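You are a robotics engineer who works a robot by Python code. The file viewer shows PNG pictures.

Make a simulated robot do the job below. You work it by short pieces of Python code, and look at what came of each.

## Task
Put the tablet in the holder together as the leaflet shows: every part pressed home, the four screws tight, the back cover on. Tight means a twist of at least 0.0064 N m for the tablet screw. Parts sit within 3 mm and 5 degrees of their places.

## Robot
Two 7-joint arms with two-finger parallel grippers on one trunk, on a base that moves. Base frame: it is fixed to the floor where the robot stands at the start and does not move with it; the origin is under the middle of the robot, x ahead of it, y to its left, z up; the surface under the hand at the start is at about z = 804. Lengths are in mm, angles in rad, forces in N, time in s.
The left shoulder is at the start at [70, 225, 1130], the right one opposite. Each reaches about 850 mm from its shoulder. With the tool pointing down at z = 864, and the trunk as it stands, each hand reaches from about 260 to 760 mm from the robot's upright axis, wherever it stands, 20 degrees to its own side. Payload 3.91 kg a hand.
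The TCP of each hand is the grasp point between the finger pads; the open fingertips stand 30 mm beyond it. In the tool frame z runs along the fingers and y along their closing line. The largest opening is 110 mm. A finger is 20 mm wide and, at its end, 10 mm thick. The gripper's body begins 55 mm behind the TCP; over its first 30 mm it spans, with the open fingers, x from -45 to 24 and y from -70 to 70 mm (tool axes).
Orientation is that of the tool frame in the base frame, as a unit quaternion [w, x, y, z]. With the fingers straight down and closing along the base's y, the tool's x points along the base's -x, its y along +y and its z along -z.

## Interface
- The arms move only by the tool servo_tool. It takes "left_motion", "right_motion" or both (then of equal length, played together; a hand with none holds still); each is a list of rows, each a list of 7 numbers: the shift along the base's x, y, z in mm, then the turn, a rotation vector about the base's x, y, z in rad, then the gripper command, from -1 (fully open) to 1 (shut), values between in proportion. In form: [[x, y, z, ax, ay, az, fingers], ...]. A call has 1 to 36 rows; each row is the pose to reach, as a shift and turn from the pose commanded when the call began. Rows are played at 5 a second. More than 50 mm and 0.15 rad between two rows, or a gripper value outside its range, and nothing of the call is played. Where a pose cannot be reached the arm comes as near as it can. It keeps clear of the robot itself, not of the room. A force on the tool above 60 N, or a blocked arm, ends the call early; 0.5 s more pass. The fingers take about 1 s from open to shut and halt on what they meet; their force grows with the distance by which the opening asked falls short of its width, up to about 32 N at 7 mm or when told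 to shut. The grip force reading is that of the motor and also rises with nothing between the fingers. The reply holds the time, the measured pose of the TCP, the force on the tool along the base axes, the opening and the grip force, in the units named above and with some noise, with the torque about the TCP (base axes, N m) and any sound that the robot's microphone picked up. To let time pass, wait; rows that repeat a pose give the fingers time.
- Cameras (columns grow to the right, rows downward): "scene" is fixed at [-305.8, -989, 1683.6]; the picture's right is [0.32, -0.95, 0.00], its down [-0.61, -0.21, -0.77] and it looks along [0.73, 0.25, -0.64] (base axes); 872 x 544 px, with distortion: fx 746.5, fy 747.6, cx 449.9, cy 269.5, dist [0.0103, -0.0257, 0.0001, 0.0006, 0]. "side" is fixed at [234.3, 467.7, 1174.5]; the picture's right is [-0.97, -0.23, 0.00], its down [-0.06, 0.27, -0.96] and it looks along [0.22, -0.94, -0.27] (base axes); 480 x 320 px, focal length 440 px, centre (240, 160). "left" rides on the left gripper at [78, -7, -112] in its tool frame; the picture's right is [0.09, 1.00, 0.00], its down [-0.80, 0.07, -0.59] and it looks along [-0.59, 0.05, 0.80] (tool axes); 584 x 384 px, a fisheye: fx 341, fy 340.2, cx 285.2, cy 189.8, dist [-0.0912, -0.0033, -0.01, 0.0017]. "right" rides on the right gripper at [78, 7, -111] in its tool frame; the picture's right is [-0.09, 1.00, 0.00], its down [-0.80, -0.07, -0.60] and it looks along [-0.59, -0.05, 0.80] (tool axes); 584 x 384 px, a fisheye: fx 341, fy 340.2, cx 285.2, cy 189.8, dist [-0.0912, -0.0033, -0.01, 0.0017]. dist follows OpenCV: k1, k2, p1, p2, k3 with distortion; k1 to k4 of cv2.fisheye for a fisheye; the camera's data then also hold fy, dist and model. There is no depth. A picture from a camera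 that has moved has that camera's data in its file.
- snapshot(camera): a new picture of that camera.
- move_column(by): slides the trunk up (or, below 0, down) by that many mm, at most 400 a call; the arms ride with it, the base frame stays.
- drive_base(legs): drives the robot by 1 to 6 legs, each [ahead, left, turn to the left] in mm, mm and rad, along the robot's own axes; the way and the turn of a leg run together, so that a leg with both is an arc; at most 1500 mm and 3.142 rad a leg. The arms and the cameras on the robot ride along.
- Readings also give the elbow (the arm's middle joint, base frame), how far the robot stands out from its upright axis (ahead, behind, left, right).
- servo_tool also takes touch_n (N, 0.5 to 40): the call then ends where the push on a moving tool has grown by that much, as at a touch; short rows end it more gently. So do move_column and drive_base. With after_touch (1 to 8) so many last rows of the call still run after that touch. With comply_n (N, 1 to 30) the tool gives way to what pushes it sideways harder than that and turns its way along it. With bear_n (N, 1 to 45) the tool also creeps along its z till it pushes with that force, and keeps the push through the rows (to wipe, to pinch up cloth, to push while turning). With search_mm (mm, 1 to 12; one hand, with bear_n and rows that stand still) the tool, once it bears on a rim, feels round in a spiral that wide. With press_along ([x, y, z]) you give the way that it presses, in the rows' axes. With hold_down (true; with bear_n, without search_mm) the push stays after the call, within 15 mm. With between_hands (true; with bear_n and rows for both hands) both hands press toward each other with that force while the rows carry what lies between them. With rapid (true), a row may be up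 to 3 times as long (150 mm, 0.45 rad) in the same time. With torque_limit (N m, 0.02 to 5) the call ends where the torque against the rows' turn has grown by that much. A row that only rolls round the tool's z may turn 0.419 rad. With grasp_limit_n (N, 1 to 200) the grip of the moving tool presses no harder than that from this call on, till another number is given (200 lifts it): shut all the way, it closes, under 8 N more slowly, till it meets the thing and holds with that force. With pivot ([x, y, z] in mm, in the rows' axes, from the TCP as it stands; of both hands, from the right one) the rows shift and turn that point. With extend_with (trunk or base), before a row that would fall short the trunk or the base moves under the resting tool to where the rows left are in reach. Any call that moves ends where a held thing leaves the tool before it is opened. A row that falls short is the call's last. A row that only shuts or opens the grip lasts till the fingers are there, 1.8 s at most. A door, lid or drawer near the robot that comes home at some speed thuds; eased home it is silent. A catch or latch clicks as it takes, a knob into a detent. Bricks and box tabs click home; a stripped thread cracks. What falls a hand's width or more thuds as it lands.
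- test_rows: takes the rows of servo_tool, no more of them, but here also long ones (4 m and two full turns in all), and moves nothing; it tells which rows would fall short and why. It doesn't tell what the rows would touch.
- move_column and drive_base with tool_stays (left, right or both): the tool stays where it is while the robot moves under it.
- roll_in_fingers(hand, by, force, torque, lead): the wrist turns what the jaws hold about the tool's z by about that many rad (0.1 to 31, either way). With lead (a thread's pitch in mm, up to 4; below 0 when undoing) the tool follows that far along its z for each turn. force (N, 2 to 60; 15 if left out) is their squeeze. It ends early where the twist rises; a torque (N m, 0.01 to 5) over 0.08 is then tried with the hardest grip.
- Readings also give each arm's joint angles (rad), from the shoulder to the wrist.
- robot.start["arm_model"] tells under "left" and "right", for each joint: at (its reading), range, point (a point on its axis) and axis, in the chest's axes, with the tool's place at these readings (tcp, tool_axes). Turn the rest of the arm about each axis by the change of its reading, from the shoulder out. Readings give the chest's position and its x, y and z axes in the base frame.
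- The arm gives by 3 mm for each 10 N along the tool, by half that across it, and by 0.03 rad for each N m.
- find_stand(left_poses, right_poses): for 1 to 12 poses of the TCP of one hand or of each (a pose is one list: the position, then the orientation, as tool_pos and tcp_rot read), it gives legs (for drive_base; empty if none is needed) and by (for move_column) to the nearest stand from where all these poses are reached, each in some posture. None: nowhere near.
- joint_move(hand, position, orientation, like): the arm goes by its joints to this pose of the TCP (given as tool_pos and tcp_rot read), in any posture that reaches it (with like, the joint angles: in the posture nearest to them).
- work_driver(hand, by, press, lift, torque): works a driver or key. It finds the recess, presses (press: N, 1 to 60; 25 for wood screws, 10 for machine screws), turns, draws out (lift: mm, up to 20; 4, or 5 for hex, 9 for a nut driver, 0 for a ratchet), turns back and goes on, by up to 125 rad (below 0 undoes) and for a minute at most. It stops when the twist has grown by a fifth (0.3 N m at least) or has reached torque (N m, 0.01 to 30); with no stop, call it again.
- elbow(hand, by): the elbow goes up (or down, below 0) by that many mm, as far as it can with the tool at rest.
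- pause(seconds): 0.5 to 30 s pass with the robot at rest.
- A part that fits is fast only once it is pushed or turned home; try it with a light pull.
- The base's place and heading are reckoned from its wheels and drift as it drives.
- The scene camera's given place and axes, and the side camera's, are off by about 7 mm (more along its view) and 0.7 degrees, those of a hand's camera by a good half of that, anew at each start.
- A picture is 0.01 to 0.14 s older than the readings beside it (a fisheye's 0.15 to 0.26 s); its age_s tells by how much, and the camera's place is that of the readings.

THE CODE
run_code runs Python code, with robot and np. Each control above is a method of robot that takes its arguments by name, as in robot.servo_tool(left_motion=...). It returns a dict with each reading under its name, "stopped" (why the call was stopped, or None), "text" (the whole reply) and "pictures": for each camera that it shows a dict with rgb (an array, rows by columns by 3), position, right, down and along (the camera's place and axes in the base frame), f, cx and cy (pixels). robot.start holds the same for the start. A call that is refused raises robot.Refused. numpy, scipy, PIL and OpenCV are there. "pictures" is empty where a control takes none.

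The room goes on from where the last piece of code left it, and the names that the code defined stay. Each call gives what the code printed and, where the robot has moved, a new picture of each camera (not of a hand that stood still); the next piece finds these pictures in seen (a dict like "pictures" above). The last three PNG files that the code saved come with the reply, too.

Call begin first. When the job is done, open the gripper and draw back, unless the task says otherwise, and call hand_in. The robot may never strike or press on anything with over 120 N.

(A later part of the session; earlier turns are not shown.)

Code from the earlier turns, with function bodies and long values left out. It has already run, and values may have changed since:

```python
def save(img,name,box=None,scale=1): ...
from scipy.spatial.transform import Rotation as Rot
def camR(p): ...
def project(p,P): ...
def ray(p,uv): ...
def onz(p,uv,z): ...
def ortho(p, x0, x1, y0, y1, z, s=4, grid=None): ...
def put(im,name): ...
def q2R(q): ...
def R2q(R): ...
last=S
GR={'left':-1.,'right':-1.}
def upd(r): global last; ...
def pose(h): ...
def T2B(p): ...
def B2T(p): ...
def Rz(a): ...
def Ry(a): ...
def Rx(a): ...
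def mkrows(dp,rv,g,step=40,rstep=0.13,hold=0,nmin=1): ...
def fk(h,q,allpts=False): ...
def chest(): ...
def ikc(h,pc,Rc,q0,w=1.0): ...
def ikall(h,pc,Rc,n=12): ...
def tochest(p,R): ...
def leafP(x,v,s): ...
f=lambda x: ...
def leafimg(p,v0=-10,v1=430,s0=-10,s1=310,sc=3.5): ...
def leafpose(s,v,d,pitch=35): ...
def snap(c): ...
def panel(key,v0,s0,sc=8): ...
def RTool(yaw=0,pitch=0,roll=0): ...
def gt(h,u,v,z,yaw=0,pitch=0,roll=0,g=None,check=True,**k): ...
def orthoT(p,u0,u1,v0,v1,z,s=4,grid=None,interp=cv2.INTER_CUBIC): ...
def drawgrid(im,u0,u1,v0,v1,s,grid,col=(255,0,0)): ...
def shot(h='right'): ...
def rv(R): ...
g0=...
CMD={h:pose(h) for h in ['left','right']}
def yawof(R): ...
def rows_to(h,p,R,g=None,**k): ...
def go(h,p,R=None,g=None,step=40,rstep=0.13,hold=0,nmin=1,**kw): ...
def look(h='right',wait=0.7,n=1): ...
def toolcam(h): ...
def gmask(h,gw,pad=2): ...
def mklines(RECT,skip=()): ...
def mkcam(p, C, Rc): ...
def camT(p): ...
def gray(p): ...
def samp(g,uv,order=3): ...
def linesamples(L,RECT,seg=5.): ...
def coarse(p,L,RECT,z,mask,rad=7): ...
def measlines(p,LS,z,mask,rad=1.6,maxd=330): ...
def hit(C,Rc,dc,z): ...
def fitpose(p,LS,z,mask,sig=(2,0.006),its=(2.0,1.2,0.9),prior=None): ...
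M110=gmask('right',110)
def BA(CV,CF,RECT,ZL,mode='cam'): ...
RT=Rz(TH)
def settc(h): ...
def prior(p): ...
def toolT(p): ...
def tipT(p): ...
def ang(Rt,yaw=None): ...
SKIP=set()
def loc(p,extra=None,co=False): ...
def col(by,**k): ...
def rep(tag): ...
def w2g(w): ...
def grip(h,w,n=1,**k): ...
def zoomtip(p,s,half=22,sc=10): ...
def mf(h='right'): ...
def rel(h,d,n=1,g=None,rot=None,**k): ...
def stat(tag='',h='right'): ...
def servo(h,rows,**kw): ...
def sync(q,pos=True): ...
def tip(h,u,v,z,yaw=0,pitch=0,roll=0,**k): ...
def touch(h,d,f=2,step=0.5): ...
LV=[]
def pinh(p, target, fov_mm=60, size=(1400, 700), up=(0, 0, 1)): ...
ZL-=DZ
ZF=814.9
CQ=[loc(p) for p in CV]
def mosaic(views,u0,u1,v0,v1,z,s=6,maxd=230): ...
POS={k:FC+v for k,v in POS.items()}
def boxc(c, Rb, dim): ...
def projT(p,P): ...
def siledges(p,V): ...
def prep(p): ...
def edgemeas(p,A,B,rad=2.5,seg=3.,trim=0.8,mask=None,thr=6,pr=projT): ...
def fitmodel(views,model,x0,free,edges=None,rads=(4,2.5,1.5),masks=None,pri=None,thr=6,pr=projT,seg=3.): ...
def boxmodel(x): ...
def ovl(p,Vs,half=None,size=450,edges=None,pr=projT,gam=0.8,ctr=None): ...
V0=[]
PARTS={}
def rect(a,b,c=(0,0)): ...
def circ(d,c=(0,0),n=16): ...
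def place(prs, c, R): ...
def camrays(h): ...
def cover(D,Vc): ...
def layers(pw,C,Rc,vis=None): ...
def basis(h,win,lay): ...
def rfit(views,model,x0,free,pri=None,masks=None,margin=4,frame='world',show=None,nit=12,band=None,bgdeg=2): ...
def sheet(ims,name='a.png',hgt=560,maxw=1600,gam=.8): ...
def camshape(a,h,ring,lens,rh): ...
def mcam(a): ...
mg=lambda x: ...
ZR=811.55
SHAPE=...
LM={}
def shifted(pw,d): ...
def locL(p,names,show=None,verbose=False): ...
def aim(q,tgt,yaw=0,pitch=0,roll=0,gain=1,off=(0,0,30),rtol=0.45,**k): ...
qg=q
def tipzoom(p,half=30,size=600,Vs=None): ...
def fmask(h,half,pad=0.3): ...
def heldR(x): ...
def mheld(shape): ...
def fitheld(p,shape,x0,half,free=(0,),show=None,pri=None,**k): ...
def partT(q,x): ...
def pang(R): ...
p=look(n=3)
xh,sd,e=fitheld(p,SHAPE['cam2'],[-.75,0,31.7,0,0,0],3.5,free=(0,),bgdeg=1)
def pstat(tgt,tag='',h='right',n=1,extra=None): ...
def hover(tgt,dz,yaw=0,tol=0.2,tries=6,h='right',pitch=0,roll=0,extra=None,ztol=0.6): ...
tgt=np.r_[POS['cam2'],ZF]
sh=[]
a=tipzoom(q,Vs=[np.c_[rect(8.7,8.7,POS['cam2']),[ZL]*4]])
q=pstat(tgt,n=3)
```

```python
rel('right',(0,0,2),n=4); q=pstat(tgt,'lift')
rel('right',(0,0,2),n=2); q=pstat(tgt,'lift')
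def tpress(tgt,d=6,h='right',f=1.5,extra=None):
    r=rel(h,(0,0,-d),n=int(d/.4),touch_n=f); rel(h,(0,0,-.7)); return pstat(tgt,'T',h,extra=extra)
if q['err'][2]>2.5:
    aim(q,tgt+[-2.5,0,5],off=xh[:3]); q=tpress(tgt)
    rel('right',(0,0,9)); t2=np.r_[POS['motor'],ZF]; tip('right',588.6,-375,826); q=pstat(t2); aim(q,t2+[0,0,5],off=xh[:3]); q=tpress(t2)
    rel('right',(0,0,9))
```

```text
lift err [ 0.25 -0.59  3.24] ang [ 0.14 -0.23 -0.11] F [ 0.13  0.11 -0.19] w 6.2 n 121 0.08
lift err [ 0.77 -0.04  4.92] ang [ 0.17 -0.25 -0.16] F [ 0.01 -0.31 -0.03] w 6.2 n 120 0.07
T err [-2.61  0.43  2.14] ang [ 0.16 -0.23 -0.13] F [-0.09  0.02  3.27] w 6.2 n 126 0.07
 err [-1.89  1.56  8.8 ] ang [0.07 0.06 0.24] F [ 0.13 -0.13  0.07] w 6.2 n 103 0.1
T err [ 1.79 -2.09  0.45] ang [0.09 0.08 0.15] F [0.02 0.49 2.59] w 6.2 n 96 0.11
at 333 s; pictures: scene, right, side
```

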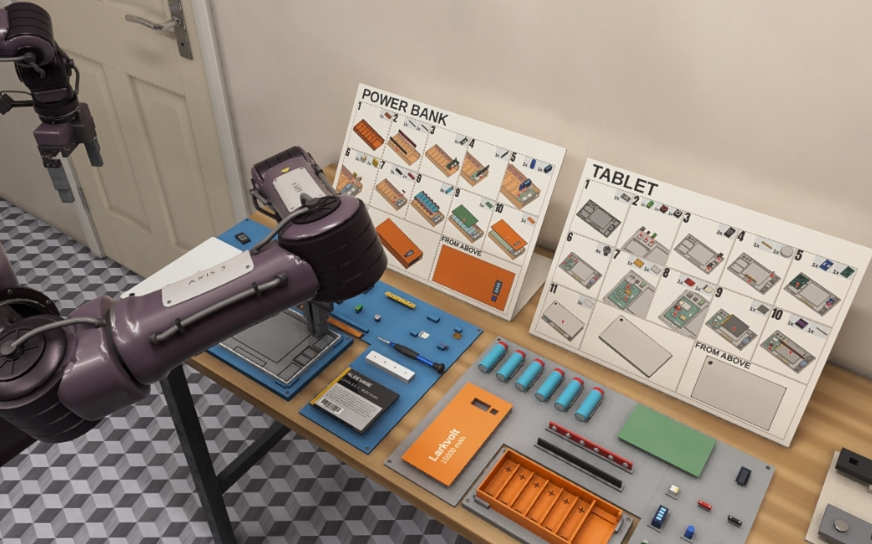

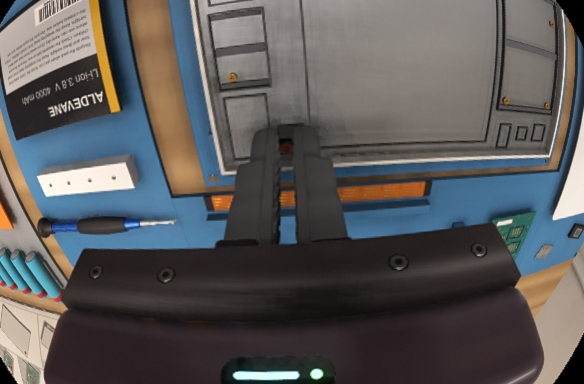

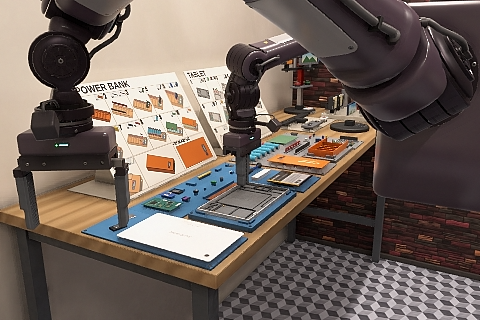

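```python
t3=np.array([604.8,-375,ZF]); q=pstat(t3); aim(q,t3+[0,0,10],off=xh[:3]); q=tpress(t3); rel('right',(0,0,6))
def ring(a,b,t,z0,z1,c,C):
    # four ribs, the far ones first
    prs=[(rect(t,b+t,(c[0]+s*a/2,c[1])),z0,z1) for s in (-1,1)]+[(rect(a-t,t,(c[0],c[1]+s*b/2)),z0,z1) for s in (-1,1)]
    prs.sort(key=lambda p:-np.linalg.norm(p[0].mean(0)-C[:2])); return place(prs,np.zeros(3),np.eye(3))
lv=loc(LV[0])
for nm,a,b in [('motor',11.7,11.7),('green',15.7,8.7),('cam2',8.7,8.7)]:
    vs=[q_ for q_ in CQ+[lv] if np.linalg.norm(camT(q_)[0]-np.r_[POS[nm],ZL])<200 and samp(M110,projT(q_,np.c_[rect(a+6,b+6,POS[nm]),[ZL]*4]),0).min()>0 and projT(q_,np.r_[POS[nm],ZL])[1]>20]
    sh=[]
    x,sd,e=rfit(vs,lambda x:ring(a,b,x[0],x[1],x[2],POS[nm],np.array([450,-300])),[.8,ZL-.7,ZL+.7],[0,1,2],pri=1,margin=3,show=sh,nit=6)
    print(nm,len(vs),x,sd,e)
    if nm=='motor': sheet(sh,hgt=300)
g=[]
for z in np.arange(820.0,822.1,.25):
    im=mosaic(CQ,598,612,-380,-240,z,s=8).mean(2).mean(1); im2=mosaic(CQ,500,590,-209,-197,z,s=8).mean(2).mean(0)
    g.append((z,round(np.abs(np.diff(im)).max(),1),round(np.abs(np.diff(im2)).max(),1)))
print(g)
```

```text
err [-14.86  -2.94   8.79] ang [0.1  0.08 0.22] F [ 0.27  0.22 -0.04] w 6.2 n 98 0.12
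T err [1.91 1.38 5.71] ang [0.08 0.12 0.16] F [ 0.11 -0.28  2.91] w 6.2 n 98 0.09
motor 5 [  0.95 814.93 816.77] [0.02 0.05 0.01] 13.775323242790671
green 5 [  0.86 815.05 816.68] [0.01 0.02 0.01] 8.782365489558225
cam2 5 [  0.8  814.93 816.61] [0.01 0.03 0.02] 5.484049626105245
[(np.float64(820.0), np.float64(12.3), np.float64(12.0)), (np.float64(820.25), np.float64(12.6), np.float64(12.8)), (np.float64(820.5), np.float64(12.9), np.float64(12.9)), (np.float64(820.75), np.float64(13.0), np.float64(13.0)), (np.float64(821.0), np.float64(13.0), np.float64(12.6)), (np.float64(821.25), np.float64(12.9), np.float64(12.0)), (np.float64(821.5), np.float64(12.8), np.float64(10.9)), (np.float64(821.75), np.float64(12.6), np.float64(10.0)), (np.float64(822.0), np.float64(12.3), np.float64(9.1))]
at 339 s; pictures: scene, right, side, a.png
```

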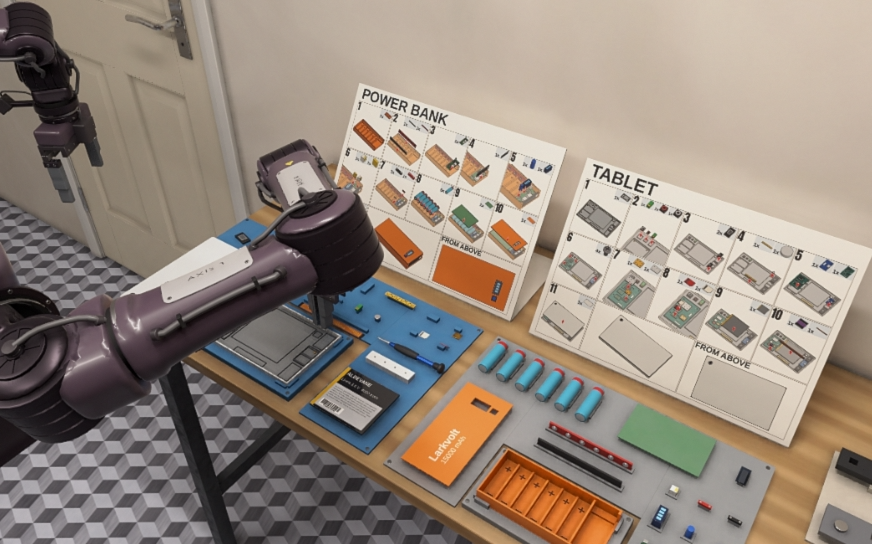

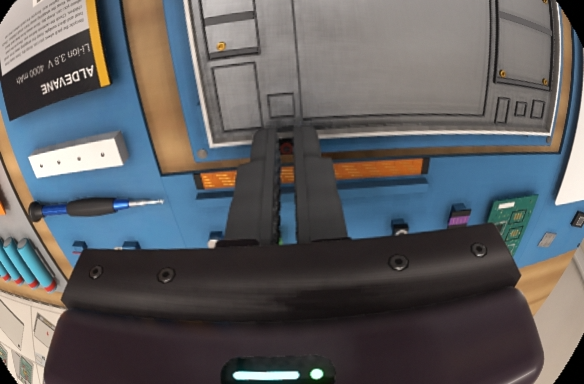

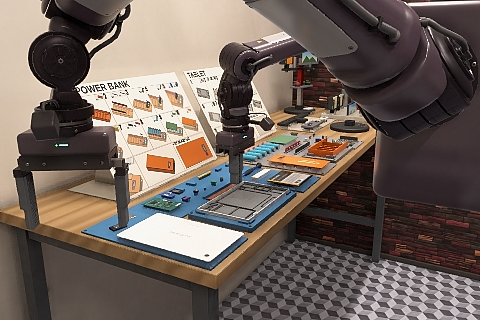

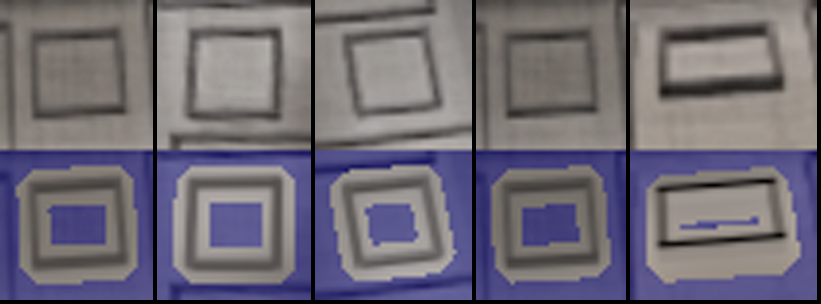

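```python
BIAS={h:np.zeros(3) for h in CMD}; BP={h:np.ones(3)*4. for h in CMD}; MOVED={h:True for h in CMD}
_servo=servo
def servo(h,rows,**kw):
    r=_servo(h,rows,**kw); e=np.array(rows[-1],float)
    BP[h]=BP[h]+(0.012*np.linalg.norm(e[:3]))**2+(1.5*np.linalg.norm(e[3:6]))**2+0.004
    if r['stopped']: BP[h]=BP[h]+0.6*(e[:3]@RT/max(np.linalg.norm(e[:3]),1e-6))**2
    MOVED[h]=True; return r
def obs(q):
    h=q['hand']; t,R=toolT(q); CMD[h]=(CMD[h][0],RT@R)
    if MOVED[h] and np.linalg.norm(mf(h)-F0[h])<0.9:
        K=BP[h]/(BP[h]+(0.3 if q.get('n',0)>0 else 0.45)); BIAS[h]=BIAS[h]+K*(t-B2T(CMD[h][0])-BIAS[h]); BP[h]=BP[h]*(1-K); MOVED[h]=False
    return q
F0={h:np.zeros(3) for h in CMD}
def expT(h): return B2T(CMD[h][0])+BIAS[h]
def aim(h,tgt,yaw=0,pitch=0,roll=0,off=(0,0,30),rtol=0.45,via=None,g=None,**k):
    R=RT.T@CMD[h][1]; Rd=RT.T@RTool(yaw,pitch,roll); off=np.array(off,float)
    dr=Rot.from_matrix(Rd@R.T).as_rotvec()
    if np.degrees(np.linalg.norm(dr))<rtol: dr=dr*0; Rd=R
    dp=np.asarray(tgt,float)-Rd@off-expT(h); g=GR[h] if g is None else g
    rows=mkrows(T2B(dp),T2B(dr),g,step=k.pop('step',25),nmin=k.pop('nmin',1))
    if via is not None: rows=[list(T2B(dp+via))+list(T2B(dr))+[g]]+rows[-1:]
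    if np.linalg.norm(dp)>60 or np.linalg.norm(dr)>.3:
        t=robot.test_rows(**{h+'_motion':rows})
        if 'every row' not in t['text']: raise RuntimeError(t['text'][:400])
    return servo(h,rows,**k)
def pstat(tgt,tag='',h='right',n=1,extra=None,quiet=False):
    q=obs(loc(look(h,n=n),extra)); c,R=partT(q,xh); q['err']=c-tgt; q['F']=mf(h); q['pang']=pang(R)
    if not quiet: print(tag,'err',c-tgt,'ang',pang(R),'F',mf(h),'w',last[h+'_grip_width'],'n',q['n'],round(q['rms'],2))
    return q
def hover(tgt,dz,yaw=0,tol=0.35,tries=4,h='right',pitch=0,roll=0,extra=None,ztol=1.0,rtol=.45,quiet=True,mint=2):
    for i in range(tries):
        d=np.linalg.norm(tgt+[0,0,dz]-RT.T@CMD[h][1]@xh[:3]-expT(h))
        aim(h,tgt+[0,0,dz],yaw,pitch,roll,off=xh[:3],via=np.array([0,0,1.5]) if d<1.5 else None,rtol=rtol)
        q=pstat(tgt,'h',h,extra=extra,quiet=quiet); e=q['err']-[0,0,dz]
        if np.abs(e[:2]).max()<tol and abs(e[2])<ztol and i+1>=mint: break
    if quiet: print('hover',i+1,q['err'],q['pang'],'n',q['n'],round(q['rms'],2))
    return q
pstat(tgt,quiet=True)
aim('right',tgt+[0,0,14],off=xh[:3]); q=hover(tgt,4,quiet=False)
q=tpress(tgt)
if q['err'][2]<1.3:
    for i in range(5):
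        rel('right',(0,0,-1)); q=pstat(tgt,'press')
        if q['F'][2]>13: break
```

```text
h err [-0.86 -1.26  4.99] ang [0.11 0.21 0.04] F [-0.06 -0.32 -0.03] w 6.2 n 124 0.07
h err [-0.49  0.55  4.44] ang [0.15 0.16 0.03] F [ 0.06 -0.1  -0.19] w 6.2 n 124 0.07
h err [-1.01  0.27  3.78] ang [0.14 0.12 0.01] F [ 0.   -0.05 -0.16] w 6.2 n 124 0.08
h err [-0.05  0.85  3.  ] ang [0.15 0.17 0.05] F [ 0.2  -0.19  0.24] w 6.2 n 122 0.09
T err [0.27 0.82 0.82] ang [0.13 0.09 0.02] F [0.81 0.08 1.25] w 6.2 n 118 0.07
press err [0.42 0.65 0.85] ang [ 0.16  0.24 -0.02] F [-1.16  0.55  2.39] w 6.2 n 120 0.08
press err [0.47 0.63 0.85] ang [0.07 0.07 0.09] F [-0.45 -1.85  6.5 ] w 6.2 n 119 0.08
press err [0.51 0.63 0.82] ang [0.11 0.13 0.04] F [-1.92 -1.27  9.13] w 6.2 n 120 0.08
press err [0.53 0.63 0.78] ang [ 0.1   0.   -0.04] F [-0.22 -0.69 10.95] w 6.2 n 118 0.08
press err [0.52 0.63 0.82] ang [ 0.1  -0.05 -0.07] F [-1.17 -0.12 12.79] w 6.2 n 120 0.09
at 356 s; pictures: scene, right, side
```

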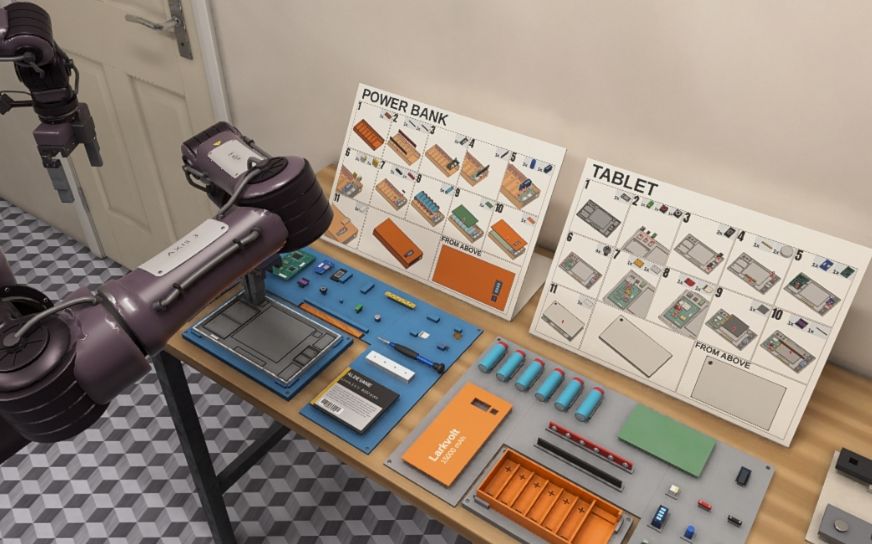

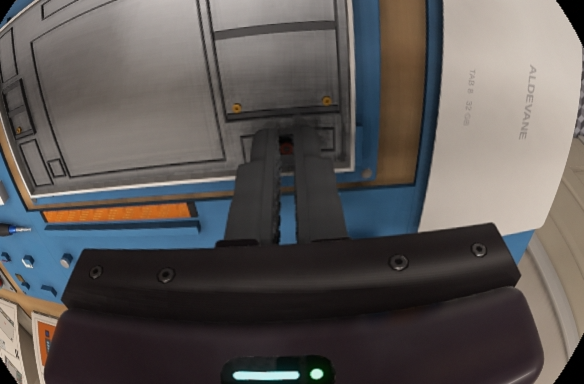

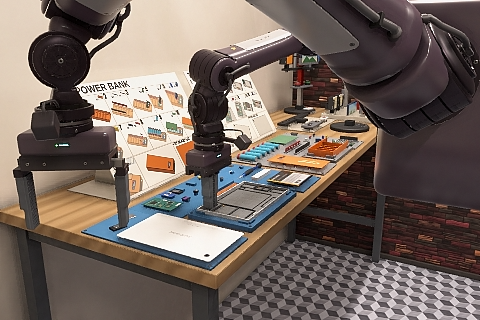

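```python
rel('right',(-0.4,-0.5,4.6),n=4); q=pstat(tgt)
r=grip('right',14); q=pstat(tgt,n=2)
def mworld(shape): return lambda x: place(shape,x[:3],Rz(np.radians(x[3]))@Ry(np.radians(x[4]))@Rx(np.radians(x[5])))
def pocket(nm,a,b,p,z0=ZF,z1=ZF+1.8,t=.8): return ring(a+1.7,b+1.7,t,z0,z1,POS[nm],camT(p)[0])
def inpocket(nm,a,b,p,shape,**k):
    pk=pocket(nm,a,b,p,**k); m=mworld(shape)
    return lambda x: pk[:2]+m(x)+pk[2:]
rel('right',(0,0,12),g=w2g(40),n=3); q2=obs(loc(look(n=3)))
sh=[]
x,sd,e=rfit([q2],inpocket('cam2',7,7,q2,SHAPE['cam2']),np.r_[tgt,0,0,0],[0,1,3],show=sh,margin=2); print(x-np.r_[tgt,0,0,0],sd,e)
sheet(sh+[tipzoom(q)])
```

```text
err [ 0.37 -0.03  0.84] ang [ 0.15  0.02 -0.11] F [0.13 1.77 3.63] w 6.2 n 120 0.08
 err [0.19 0.61 0.82] ang [ 0.15 -0.05 -0.21] F [-0.16  1.96  3.36] w 13.9 n 119 0.08
[ 0.63 -0.27  0.    0.94  0.    0.  ] [0.02 0.02 0.46] 4.721468223526379
at 360 s; pictures: scene, right, side, a.png
```

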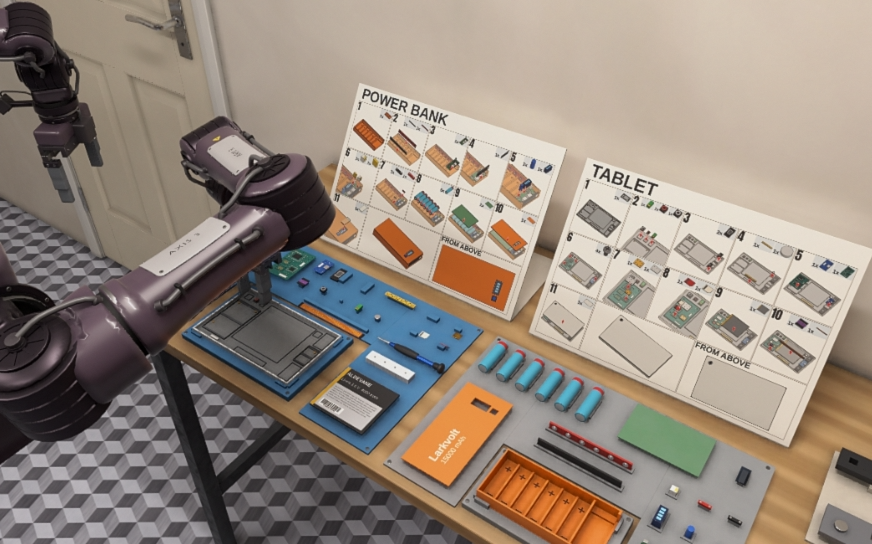

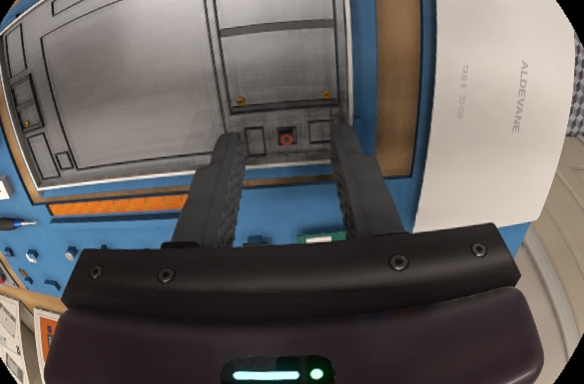

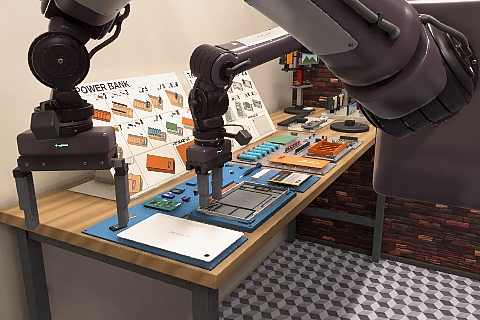

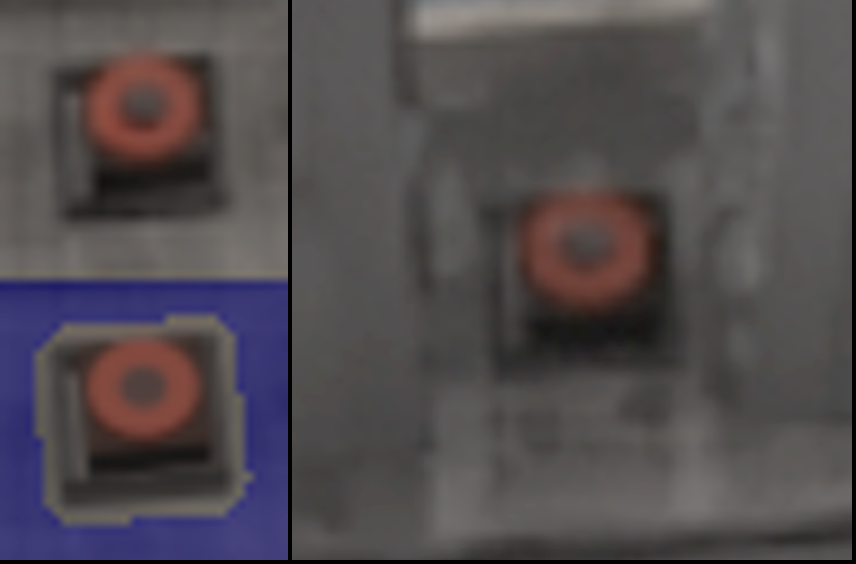

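```python
def texts(r): return [l for l in r['text'].split('\n') if not l.startswith(('left','right','chest','trunk','robot','stands','t:'))]
def presshome(u,v,ztop,fmax=15,yaw=0,h='right',w=0,step=1.0,pitch=0,roll=0,off=(0,0,30),extra=None,quiet=False,clear=4):
    off=np.array(off,float)
    def st(tag):
        q=obs(loc(look(h),extra)); t,R=toolT(q); z=t+R@off
        if not quiet or tag!='': print(' ',tag,'at',z-[u,v,ztop],'F',mf(h))
        return q
    aim(h,(u,v,ztop+clear+3),yaw,pitch,roll,off=off,g=(1. if w==0 else w2g(w))); obs(loc(look(h),extra))
    aim(h,(u,v,ztop+clear),yaw,pitch,roll,off=off); obs(loc(look(h),extra))
    r=rel(h,(0,0,-clear-3),n=int((clear+3)/.4),touch_n=1.5); 
    if texts(r)[1:]: print(texts(r))
    q=st('touch'); tot=0
    for i in range(20):
        rem=(fmax-mf(h)[2])/3.
        if rem<0.3: break
        d=min(step,max(rem,0.7)); r=rel(h,(0,0,-d),n=max(1,int(d/.7))); tot+=d
        if texts(r): print(texts(r))
        q=st('')
        if texts(last): print(texts(last))
    print('  end',(toolT(q)[0]+toolT(q)[1]@off)-[u,v,ztop],mf(h))
    rel(h,(0,0,tot+8),n=4); return q
q=presshome(590,-234,ZF+3.75,fmax=15)
```

```text
>> heard: snap
['heard: snap', "stopped in row 14 (right hand): the force on the tool changed by as much as was asked; the commanded pose now lies on the row's line, as far along as the tool got"]
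  touch at [ 0.13 -0.2   0.79] F [0.25 1.09 2.04]
   at [ 0.17 -0.21  0.74] F [-1.28  1.2   4.39]
   at [ 0.16 -0.15  0.7 ] F [-0.67 -0.7   6.87]
   at [ 0.12 -0.11  0.7 ] F [-0.85 -0.85  8.63]
   at [ 0.14 -0.11  0.64] F [-1.3  -1.17 10.73]
   at [ 0.13 -0.06  0.56] F [-0.28 -2.65 13.47]
   at [ 0.13 -0.06  0.56] F [-0.81 -2.83 13.33]
   at [ 0.14 -0.13  0.58] F [-0.15 -0.83 12.63]
   at [ 0.16 -0.07  0.51] F [-0.99 -2.94 15.03]
  end [ 0.16 -0.07  0.51] [-0.99 -2.94 15.03]
at 378 s; pictures: scene, right, side
```

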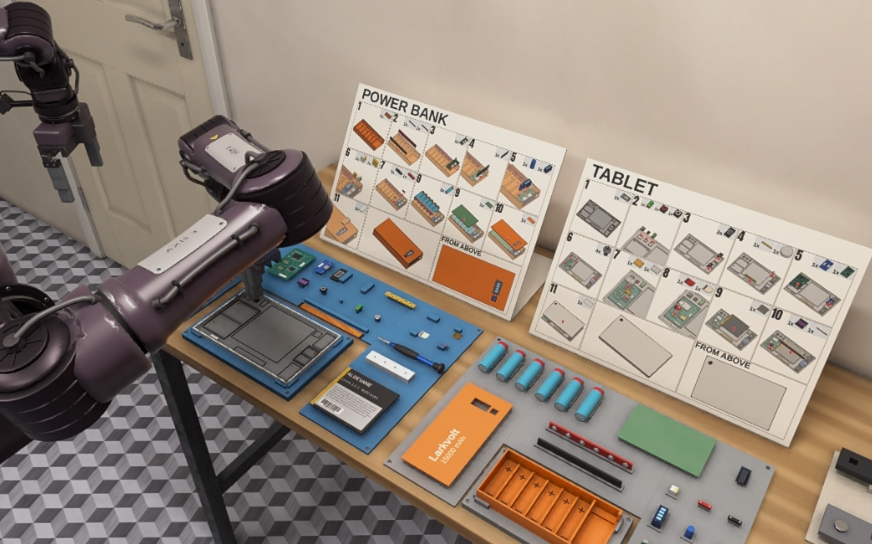

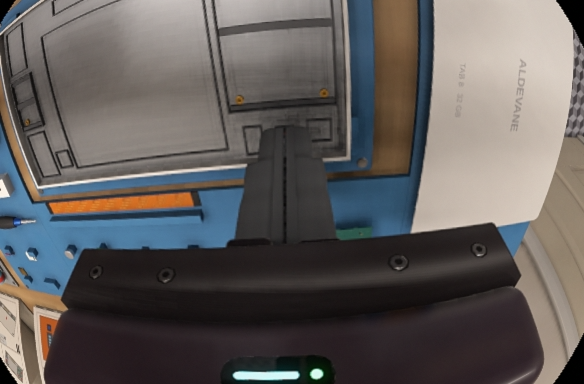

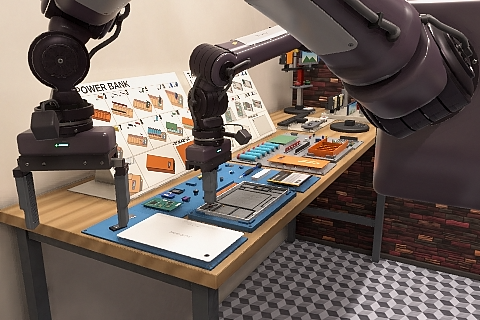

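```python
grip('right',70)
vs=[]
for a in [(600,-234,830,0),(591,-224,830,90),(580,-234,830,180)]:
    aim('right',a[:3],a[3]); vs.append(obs(loc(look(n=2))))
sh=[]
x,sd,e=rfit(vs,mworld(SHAPE['cam2']),np.r_[tgt,0,0,0],[0,1,2,3],show=sh,margin=1,bgdeg=1); print(x-np.r_[tgt,0,0,0],sd,e)
sheet(sh+[ovl(v,[np.zeros((0,3))],22,500,ctr=projT(v,tgt+[0,0,2])) for v in vs],hgt=380)
```

```text
[-0.03  0.07  0.89 -0.7   0.    0.  ] [0.01 0.01 0.03 0.45] 7.577382363489377
at 388 s; pictures: scene, right, side, a.png
```

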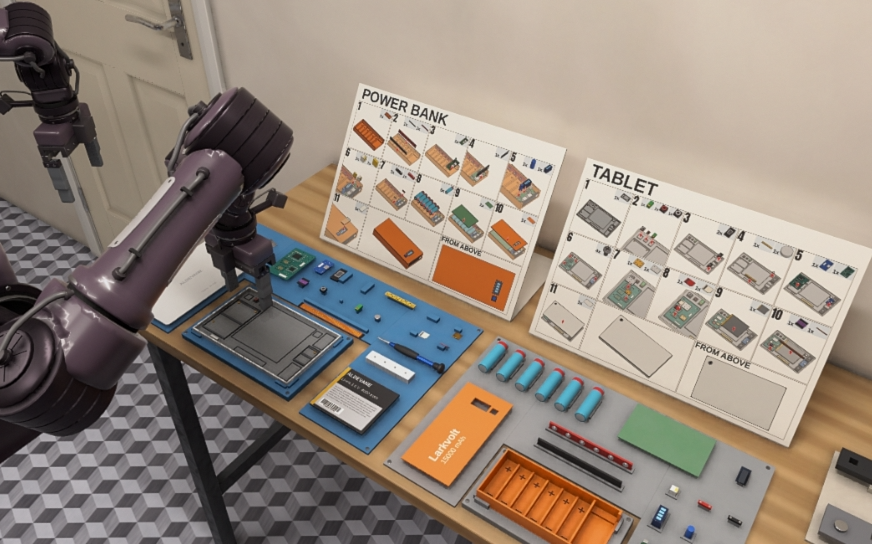

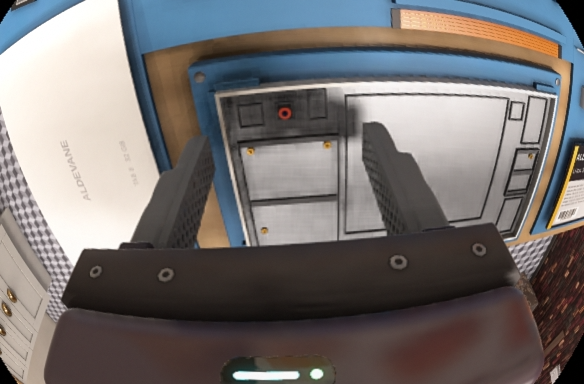

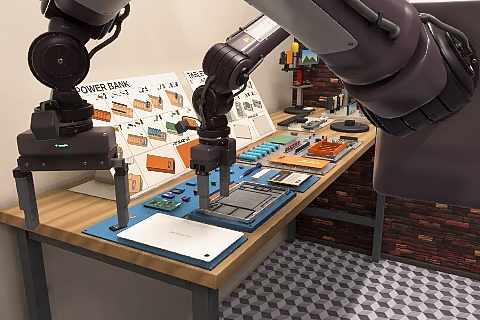

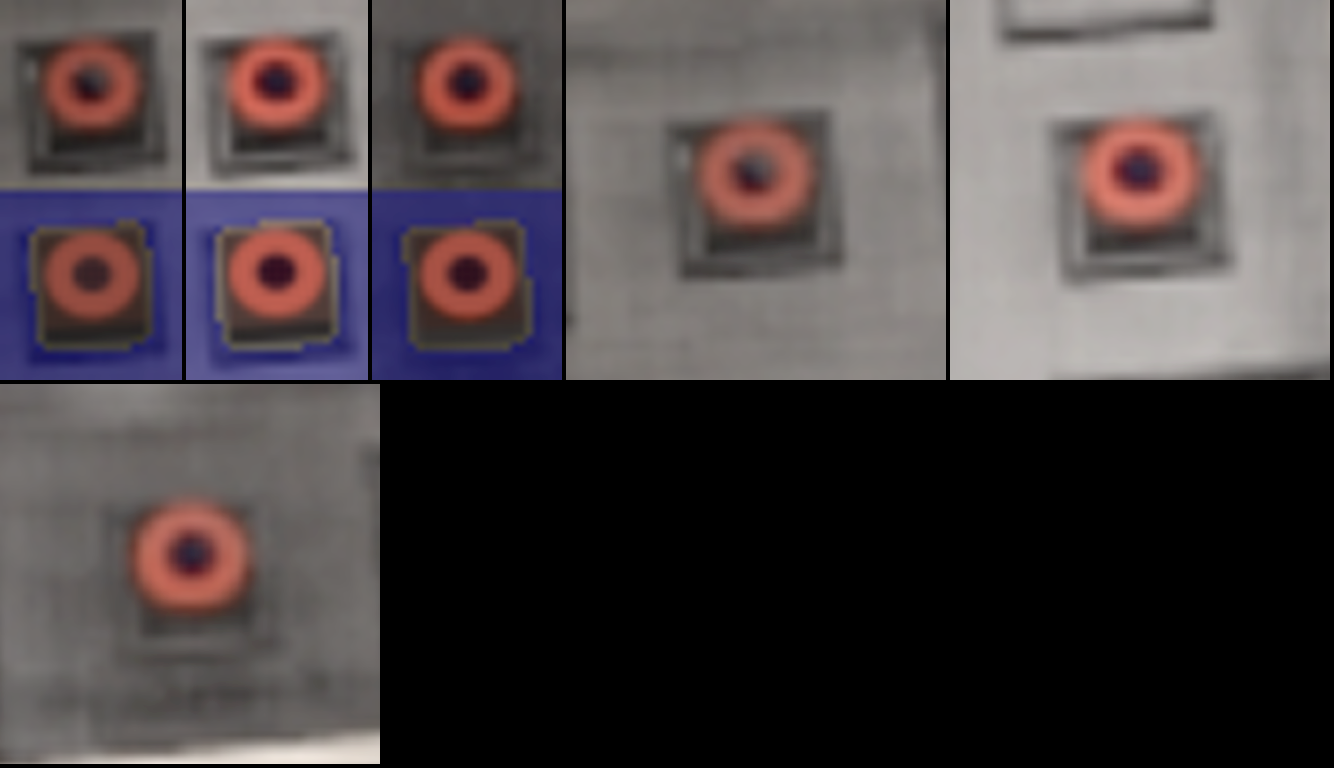

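```python
aim('right',(590,-234,850),90,g=-1); aim('right',(630,-225,836),25,42)
lv2=obs(loc(look(n=3))); print(lv2['n'],lv2['rms'],tipT(lv2))
a=pinh(lv2,(588,-240,816),70,(1400,600))
Vs=[boxc(np.r_[POS['cam2'],ZF],np.eye(3),(7,7,3)),np.c_[rect(10.9,10.9,POS['cam1']),[ZF]*4],np.c_[rect(14.9,7.9,POS['green']),[ZF]*4]]
b=ovl(lv2,Vs,75,1400,ctr=projT(lv2,[590,-234,816]))[400:1000]
put(np.vstack([a,b]),'a.png')
```

```text
46 0.05436736720888689 [ 630.38 -225.18  835.05]
at 394 s; pictures: scene, right, side, a.png
```

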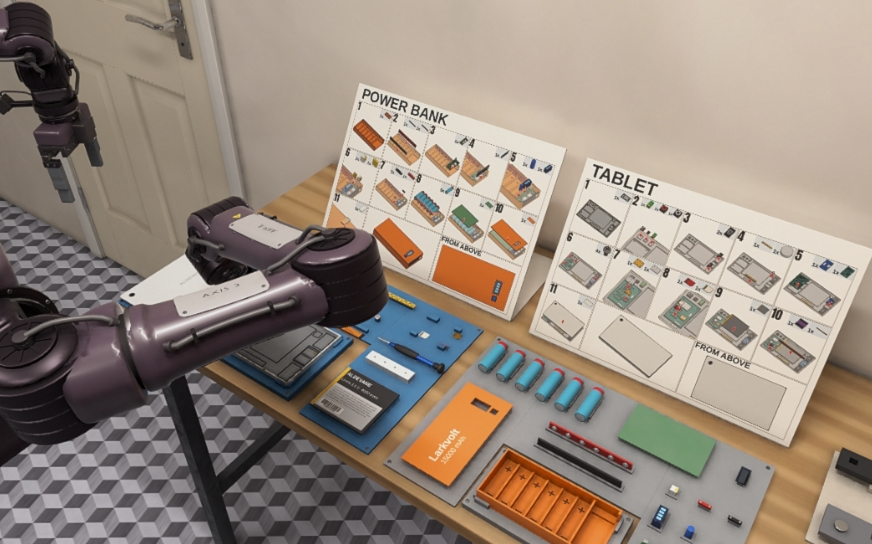

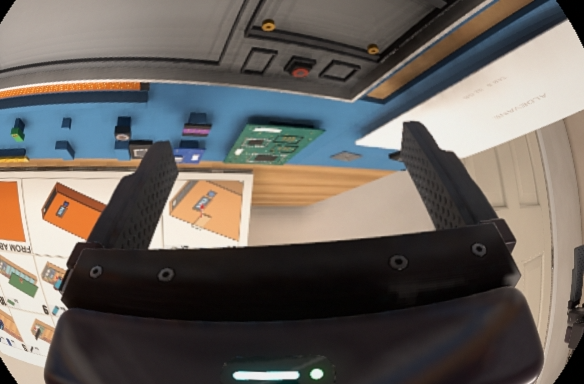

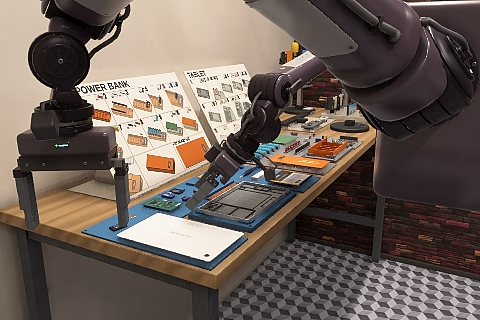

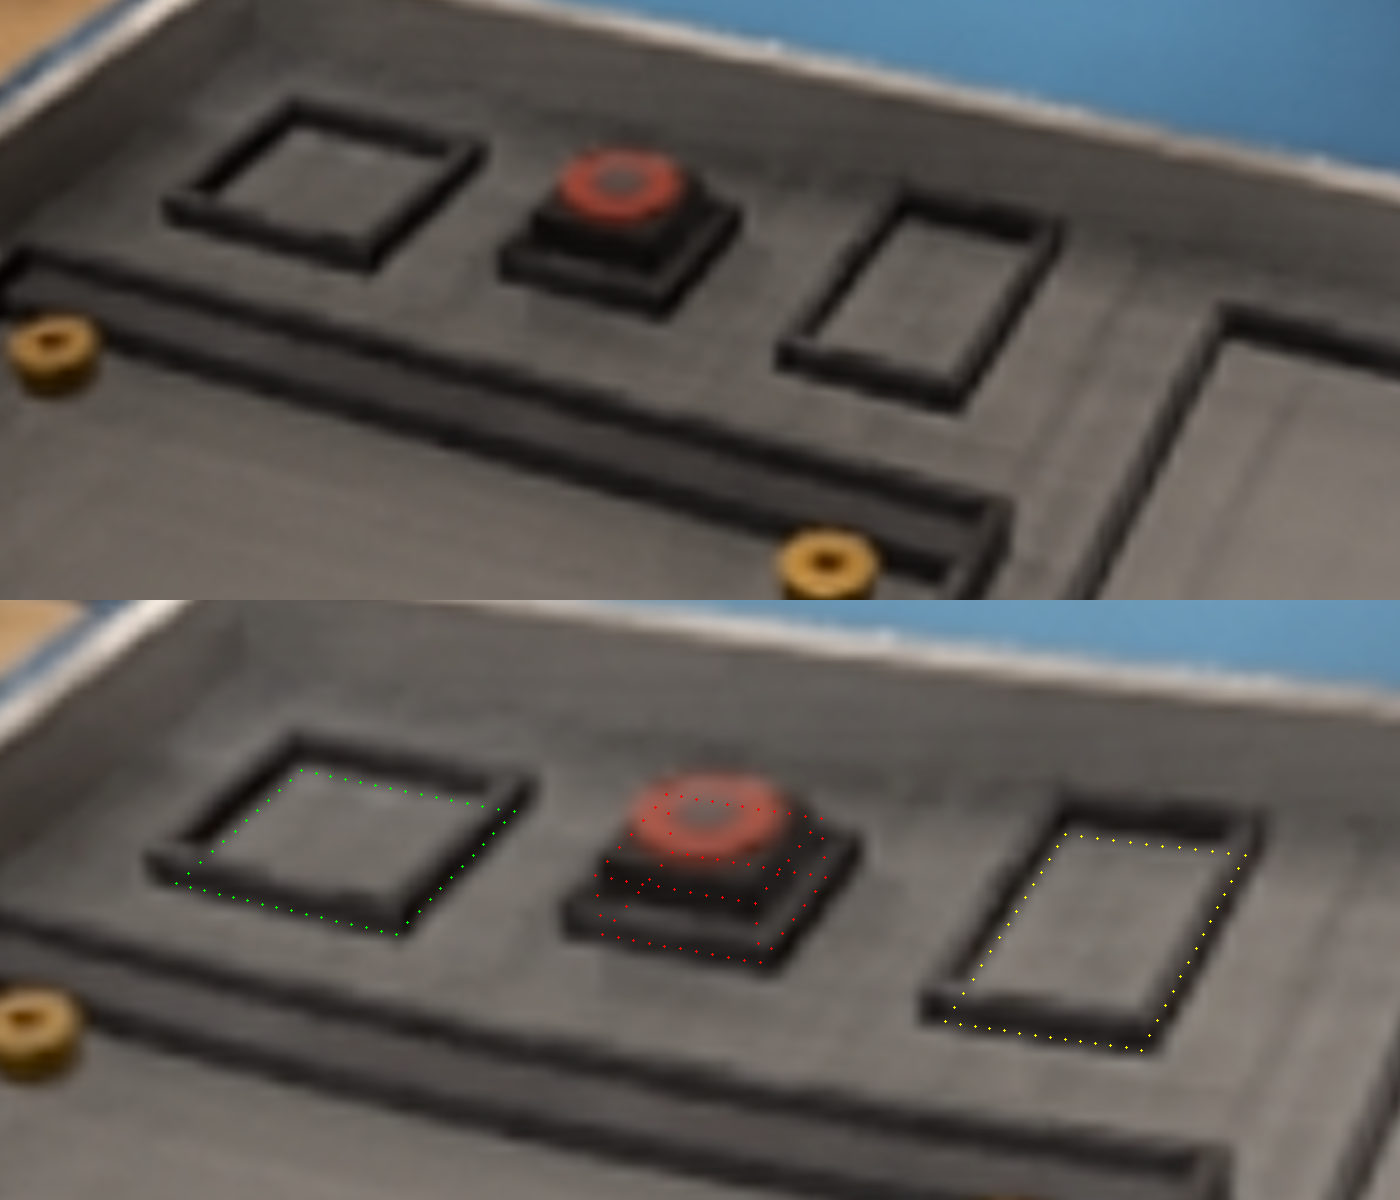

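```python
SKIP.add('cam2')
mm=lambda x: place([(rect(x[4],x[5],x[6:8]),-6.5,0),(circ(x[8],n=20),0,x[3])],x[:3],np.eye(3))
sh=[]; x,sd,e=rfit(V0[:2],mm,[680.2,-428.3,ZR,3,6,8,0,0,10],[0,1,3,4,5,6,7,8],pri=[3,3,1,2,2,1,1,.3],show=sh); print(x,sd,e)
PARTS['motor']=x; LM['motor']=mm(x)
LM['cam2']=LM['cam2'][:1]
def settle(tgt,lms,yaw=0,h='right',tol=(0.7,0.7,0.25),tries=8,pitch=0,roll=0,rtol=.45,quiet=False):
    for i in range(tries):
        d=np.linalg.norm(np.array(tgt)-RT.T@CMD[h][1]@[0,0,30]-expT(h))
        aim(h,tgt,yaw,pitch,roll,via=np.array([0,0,1.5]) if d<1.5 else None,rtol=rtol)
        q=obs(locL(look(h),lms) if lms else loc(look(h))); e=tipT(q)-tgt
        if not quiet: print('  settle',e,ang(toolT(q)[1]),round(q['rms'],2),mf(h))
        if (np.abs(e)<tol).all(): break
    return q
aim('right',(640,-300,850),0,0,g=w2g(18))
g0=np.r_[PARTS['green'][:2],ZR+3.9-1.3]
settle(g0+[0,0,12],['cam1','green','motor'],tries=1)
settle(g0+[0,0,4],['cam1','green','motor'],tries=1)
q=settle(g0,['cam1','green','motor'])
r=grip('right',0,grasp_limit_n=15); qg=locL(look(),['cam1','motor']); print(tipT(qg)-g0,last['right_grip_width'],last['right_grip_force'],mf())
rel('right',(0,0,20),n=2); p=look(n=2)
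xh,sd,e=fitheld(p,SHAPE['green'],[0,0,30+tipT(qg)[2]-ZR,0,0,0],3.5,free=(0,),bgdeg=1,show=sh); print(xh,sd,e)
sheet(sh+[tipzoom(p)],hgt=400)
```

```text
Traceback (most recent call last):
  File "code47", line 4, in <module>
    sh=[]; x,sd,e=rfit(V0[:2],mm,[680.2,-428.3,ZR,3,6,8,0,0,10],[0,1,3,4,5,6,7,8],pri=[3,3,1,2,2,1,1,.3],show=sh); print(x,sd,e)
                  ~~~~^^^^^^^^^^^^^^^^^^^^^^^^^^^^^^^^^^^^^^^^^^^^^^^^^^^^^^^^^^^^^^^^^^^^^^^^^^^^^^^^^^^^^^^^^^^
  File "code31", line 53, in rfit
    W=basis(h,win,lay); reg=ndi.binary_dilation(W[...,0]<.5,iterations=margin)
  File "code31", line 42, in basis
    W=W.reshape(y1-y0,SSN,x1-x0,SSN,-1).mean((1,3))
      ~~~~~~~~~^^^^^^^^^^^^^^^^^^^^^^^^
ValueError: can only specify one unknown dimension
at 394 s; pictures: none, as the robot has not moved
```

```python
raw=lambda q: q
V0[2]=locL(V0[2],['cam1','cam2','green'])
sh=[]; x,sd,e=rfit([V0[0],V0[2]],mm,[680.2,-428.3,ZR,3,6,8,0,0,10],[0,1,3,4,5,6,7,8],pri=[3,3,1,2,2,1,1,.3],show=sh,masks=[np.ones((384,584)),fmask('right',55.7)]); print(x,sd,e)
PARTS['motor']=x; LM['motor']=mm(x)
LM['cam2']=LM['cam2'][:1]
def settle(tgt,lms,yaw=0,h='right',tol=(0.7,0.7,0.25),tries=8,pitch=0,roll=0,rtol=.45,quiet=False):
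    for i in range(tries):
        d=np.linalg.norm(np.array(tgt)-RT.T@CMD[h][1]@[0,0,30]-expT(h))
        aim(h,tgt,yaw,pitch,roll,via=np.array([0,0,1.5]) if d<1.5 else None,rtol=rtol)
        q=obs(locL(look(h),lms) if lms else loc(look(h))); e=tipT(q)-tgt
        if not quiet: print('  settle',e,ang(toolT(q)[1]),round(q['rms'],2),mf(h))
        if (np.abs(e)<tol).all(): break
    return q
aim('right',(640,-300,850),0,0,g=w2g(18))
g0=np.r_[PARTS['green'][:2],ZR+3.9-1.3]
settle(g0+[0,0,12],['cam1','green','motor'],tries=1)
settle(g0+[0,0,4],['cam1','green','motor'],tries=1)
q=settle(g0,['cam1','green','motor'])
r=grip('right',0,grasp_limit_n=15); qg=locL(look(),['cam1','motor']); print(tipT(qg)-g0,last['right_grip_width'],last['right_grip_force'],mf())
rel('right',(0,0,20),n=2); p=look(n=2)
xh,sd,e=fitheld(p,SHAPE['green'],[0,0,30+tipT(qg)[2]-ZR,0,0,0],3.5,free=(0,),bgdeg=1,show=sh); print(xh,sd,e)
sheet(sh+[tipzoom(p)],hgt=400)
```

```text
[ 680.21 -426.49  811.55    2.89    6.22    7.4     0.01    0.25    9.7 ] [0.04 0.04 0.06 0.19 0.23 0.1  0.11 0.05] 16.291392972448694
  settle [ 0.15 -2.12  0.8 ] [-0.01 -0.05  0.01] 1.47 [ 0.27 -0.1   0.06]
  settle [ 0.26  1.12 -0.21] [ 0.06 -0.15 -0.13] 1.71 [ 0.36  0.01 -0.16]
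  settle [ 0.45 -0.1   0.29] [ 0.09 -0.2  -0.11] 1.65 [-0.32 -0.16  0.14]
  settle [-0.32  0.77  0.07] [ 0.05 -0.15 -0.18] 2.46 [-0.14 -0.04 -0.31]
  settle [-0.3   0.74  0.46] [ 0.08 -0.15 -0.17] 1.83 [-0.01 -0.01  0.09]
  settle [ 0.71  0.42 -0.38] [ 0.04 -0.15 -0.15] 1.73 [-0.25 -0.16 -0.19]
  settle [ 0.05  0.92 -1.33] [ 0.06 -0.2  -0.17] 1.58 [-0.01 -0.28 -0.07]
  settle [ 0.34  0.91 -1.71] [ 0.06 -0.2  -0.17] 1.76 [ 0.01 -0.13  0.05]
  settle [ 1.41  1.1  -0.82] [ 0.32 -0.16 -0.26] 2.84 [-0.16 -0.18  0.11]
  settle [1.82 0.27 0.37] [ 0.18 -0.23 -0.13] 1.53 [-0.02 -0.13 -0.14]
[1.99 0.38 0.26] 6.2 16.1 [-0.04 -0.19  0.28]
[ 1.19  0.   32.86  0.    0.    0.  ] [0.03] 9.24348326835359
at 416 s; pictures: scene, right, side, a.png
```

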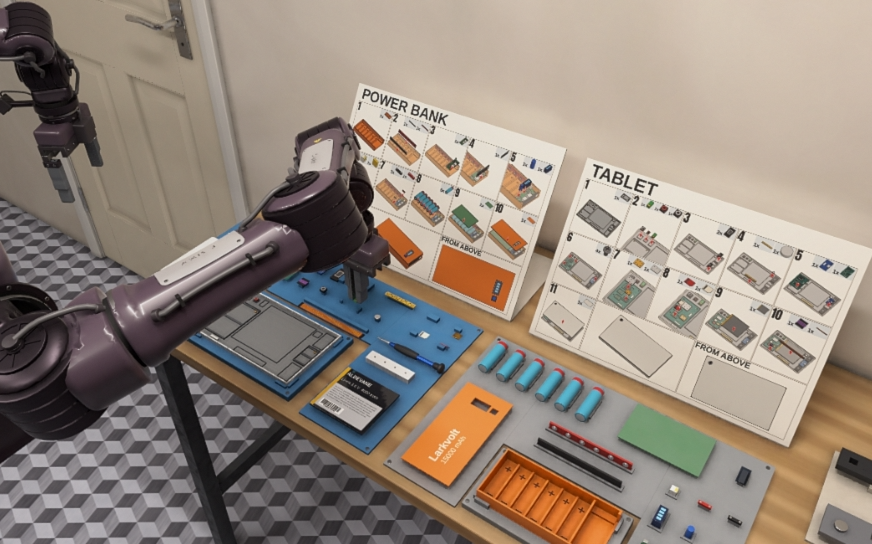

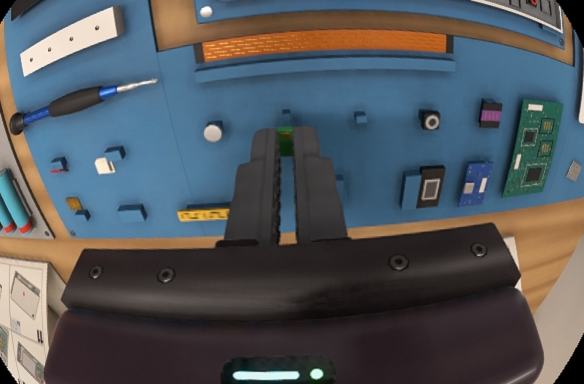

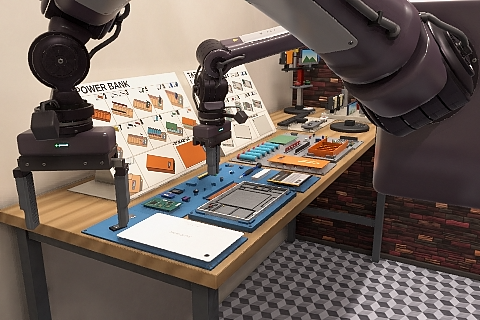

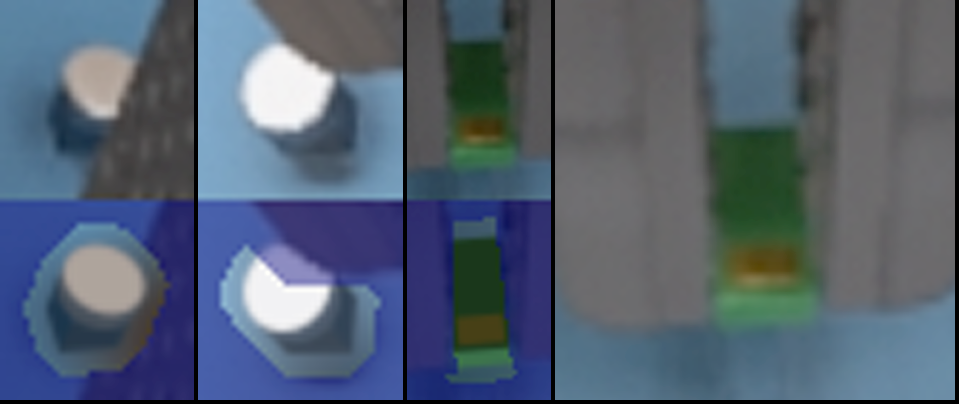

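```python
_obs=obs
def obs(q):
    h=q['hand']
    if MOVED[h]: BP[h]=BP[h]+0.08
    return _obs(q)
def gauge(shape,half,yaw=0,at=(555,-310),h='right',free=(0,),extra=None,zf=None,**k):
    global xh
    t=np.r_[at,ZF if zf is None else zf]
    aim(h,t+[0,0,20],yaw,off=xh[:3]); pstat(t,h=h,quiet=True,extra=extra); aim(h,t+[0,0,4],yaw,off=xh[:3]); q=pstat(t,h=h,quiet=True,extra=extra)
    q=tpress(t,7,h,extra=extra)
    if q['F'][2]<0.8: rel(h,(0,0,-.8)); q=pstat(t,'T2',h,extra=extra)
    xh=xh.copy(); xh[2]+=q['err'][2]
    rel(h,(0,0,8),n=2); p=look(h,n=3); sh=[]
    xh,sd,e=fitheld(p,shape,xh,half,free=free,bgdeg=1,show=sh,**k); print('held',xh,sd,e); return p,sh
p,sh=gauge(SHAPE['green'],3.5)
print(fitheld(p,SHAPE['green'],xh,3.5,free=(0,1,3,4),bgdeg=1))
tgt=np.r_[POS['green'],ZF]
aim('right',tgt+[0,0,14],off=xh[:3]); q=hover(tgt,5,quiet=False)
sheet(sh+[tipzoom(q,Vs=[np.c_[rect(15.7,8.7,POS['green']),[ZL]*4]])],hgt=500)
```

```text
T err [-0.53  1.5  -0.52] ang [0.02 0.08 0.19] F [ 0.25 -0.1   1.46] w 6.2 n 167 0.05
held [ 0.99  0.   32.34  0.    0.    0.  ] [0.03] 5.768117239741758
(array([ 1.08,  0.04, 32.34, -0.34,  2.16,  0.  ]), array([0.03, 0.08, 0.89, 0.44]), 5.658877682172146)
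h err [-1.36  1.06  4.89] ang [0.03 0.07 0.05] F [-0.04 -0.09  0.13] w 6.2 n 121 0.09
h err [-0.49  0.78  5.4 ] ang [0.05 0.06 0.06] F [-0.17  0.01 -0.05] w 6.2 n 118 0.08
h err [0.71 0.06 5.42] ang [0.07 0.04 0.05] F [-0.17  0.32  0.14] w 6.2 n 116 0.1
h err [0.27 0.26 4.94] ang [0.06 0.06 0.06] F [0.1  0.04 0.12] w 6.2 n 118 0.11
at 430 s; pictures: scene, right, side, a.png
```

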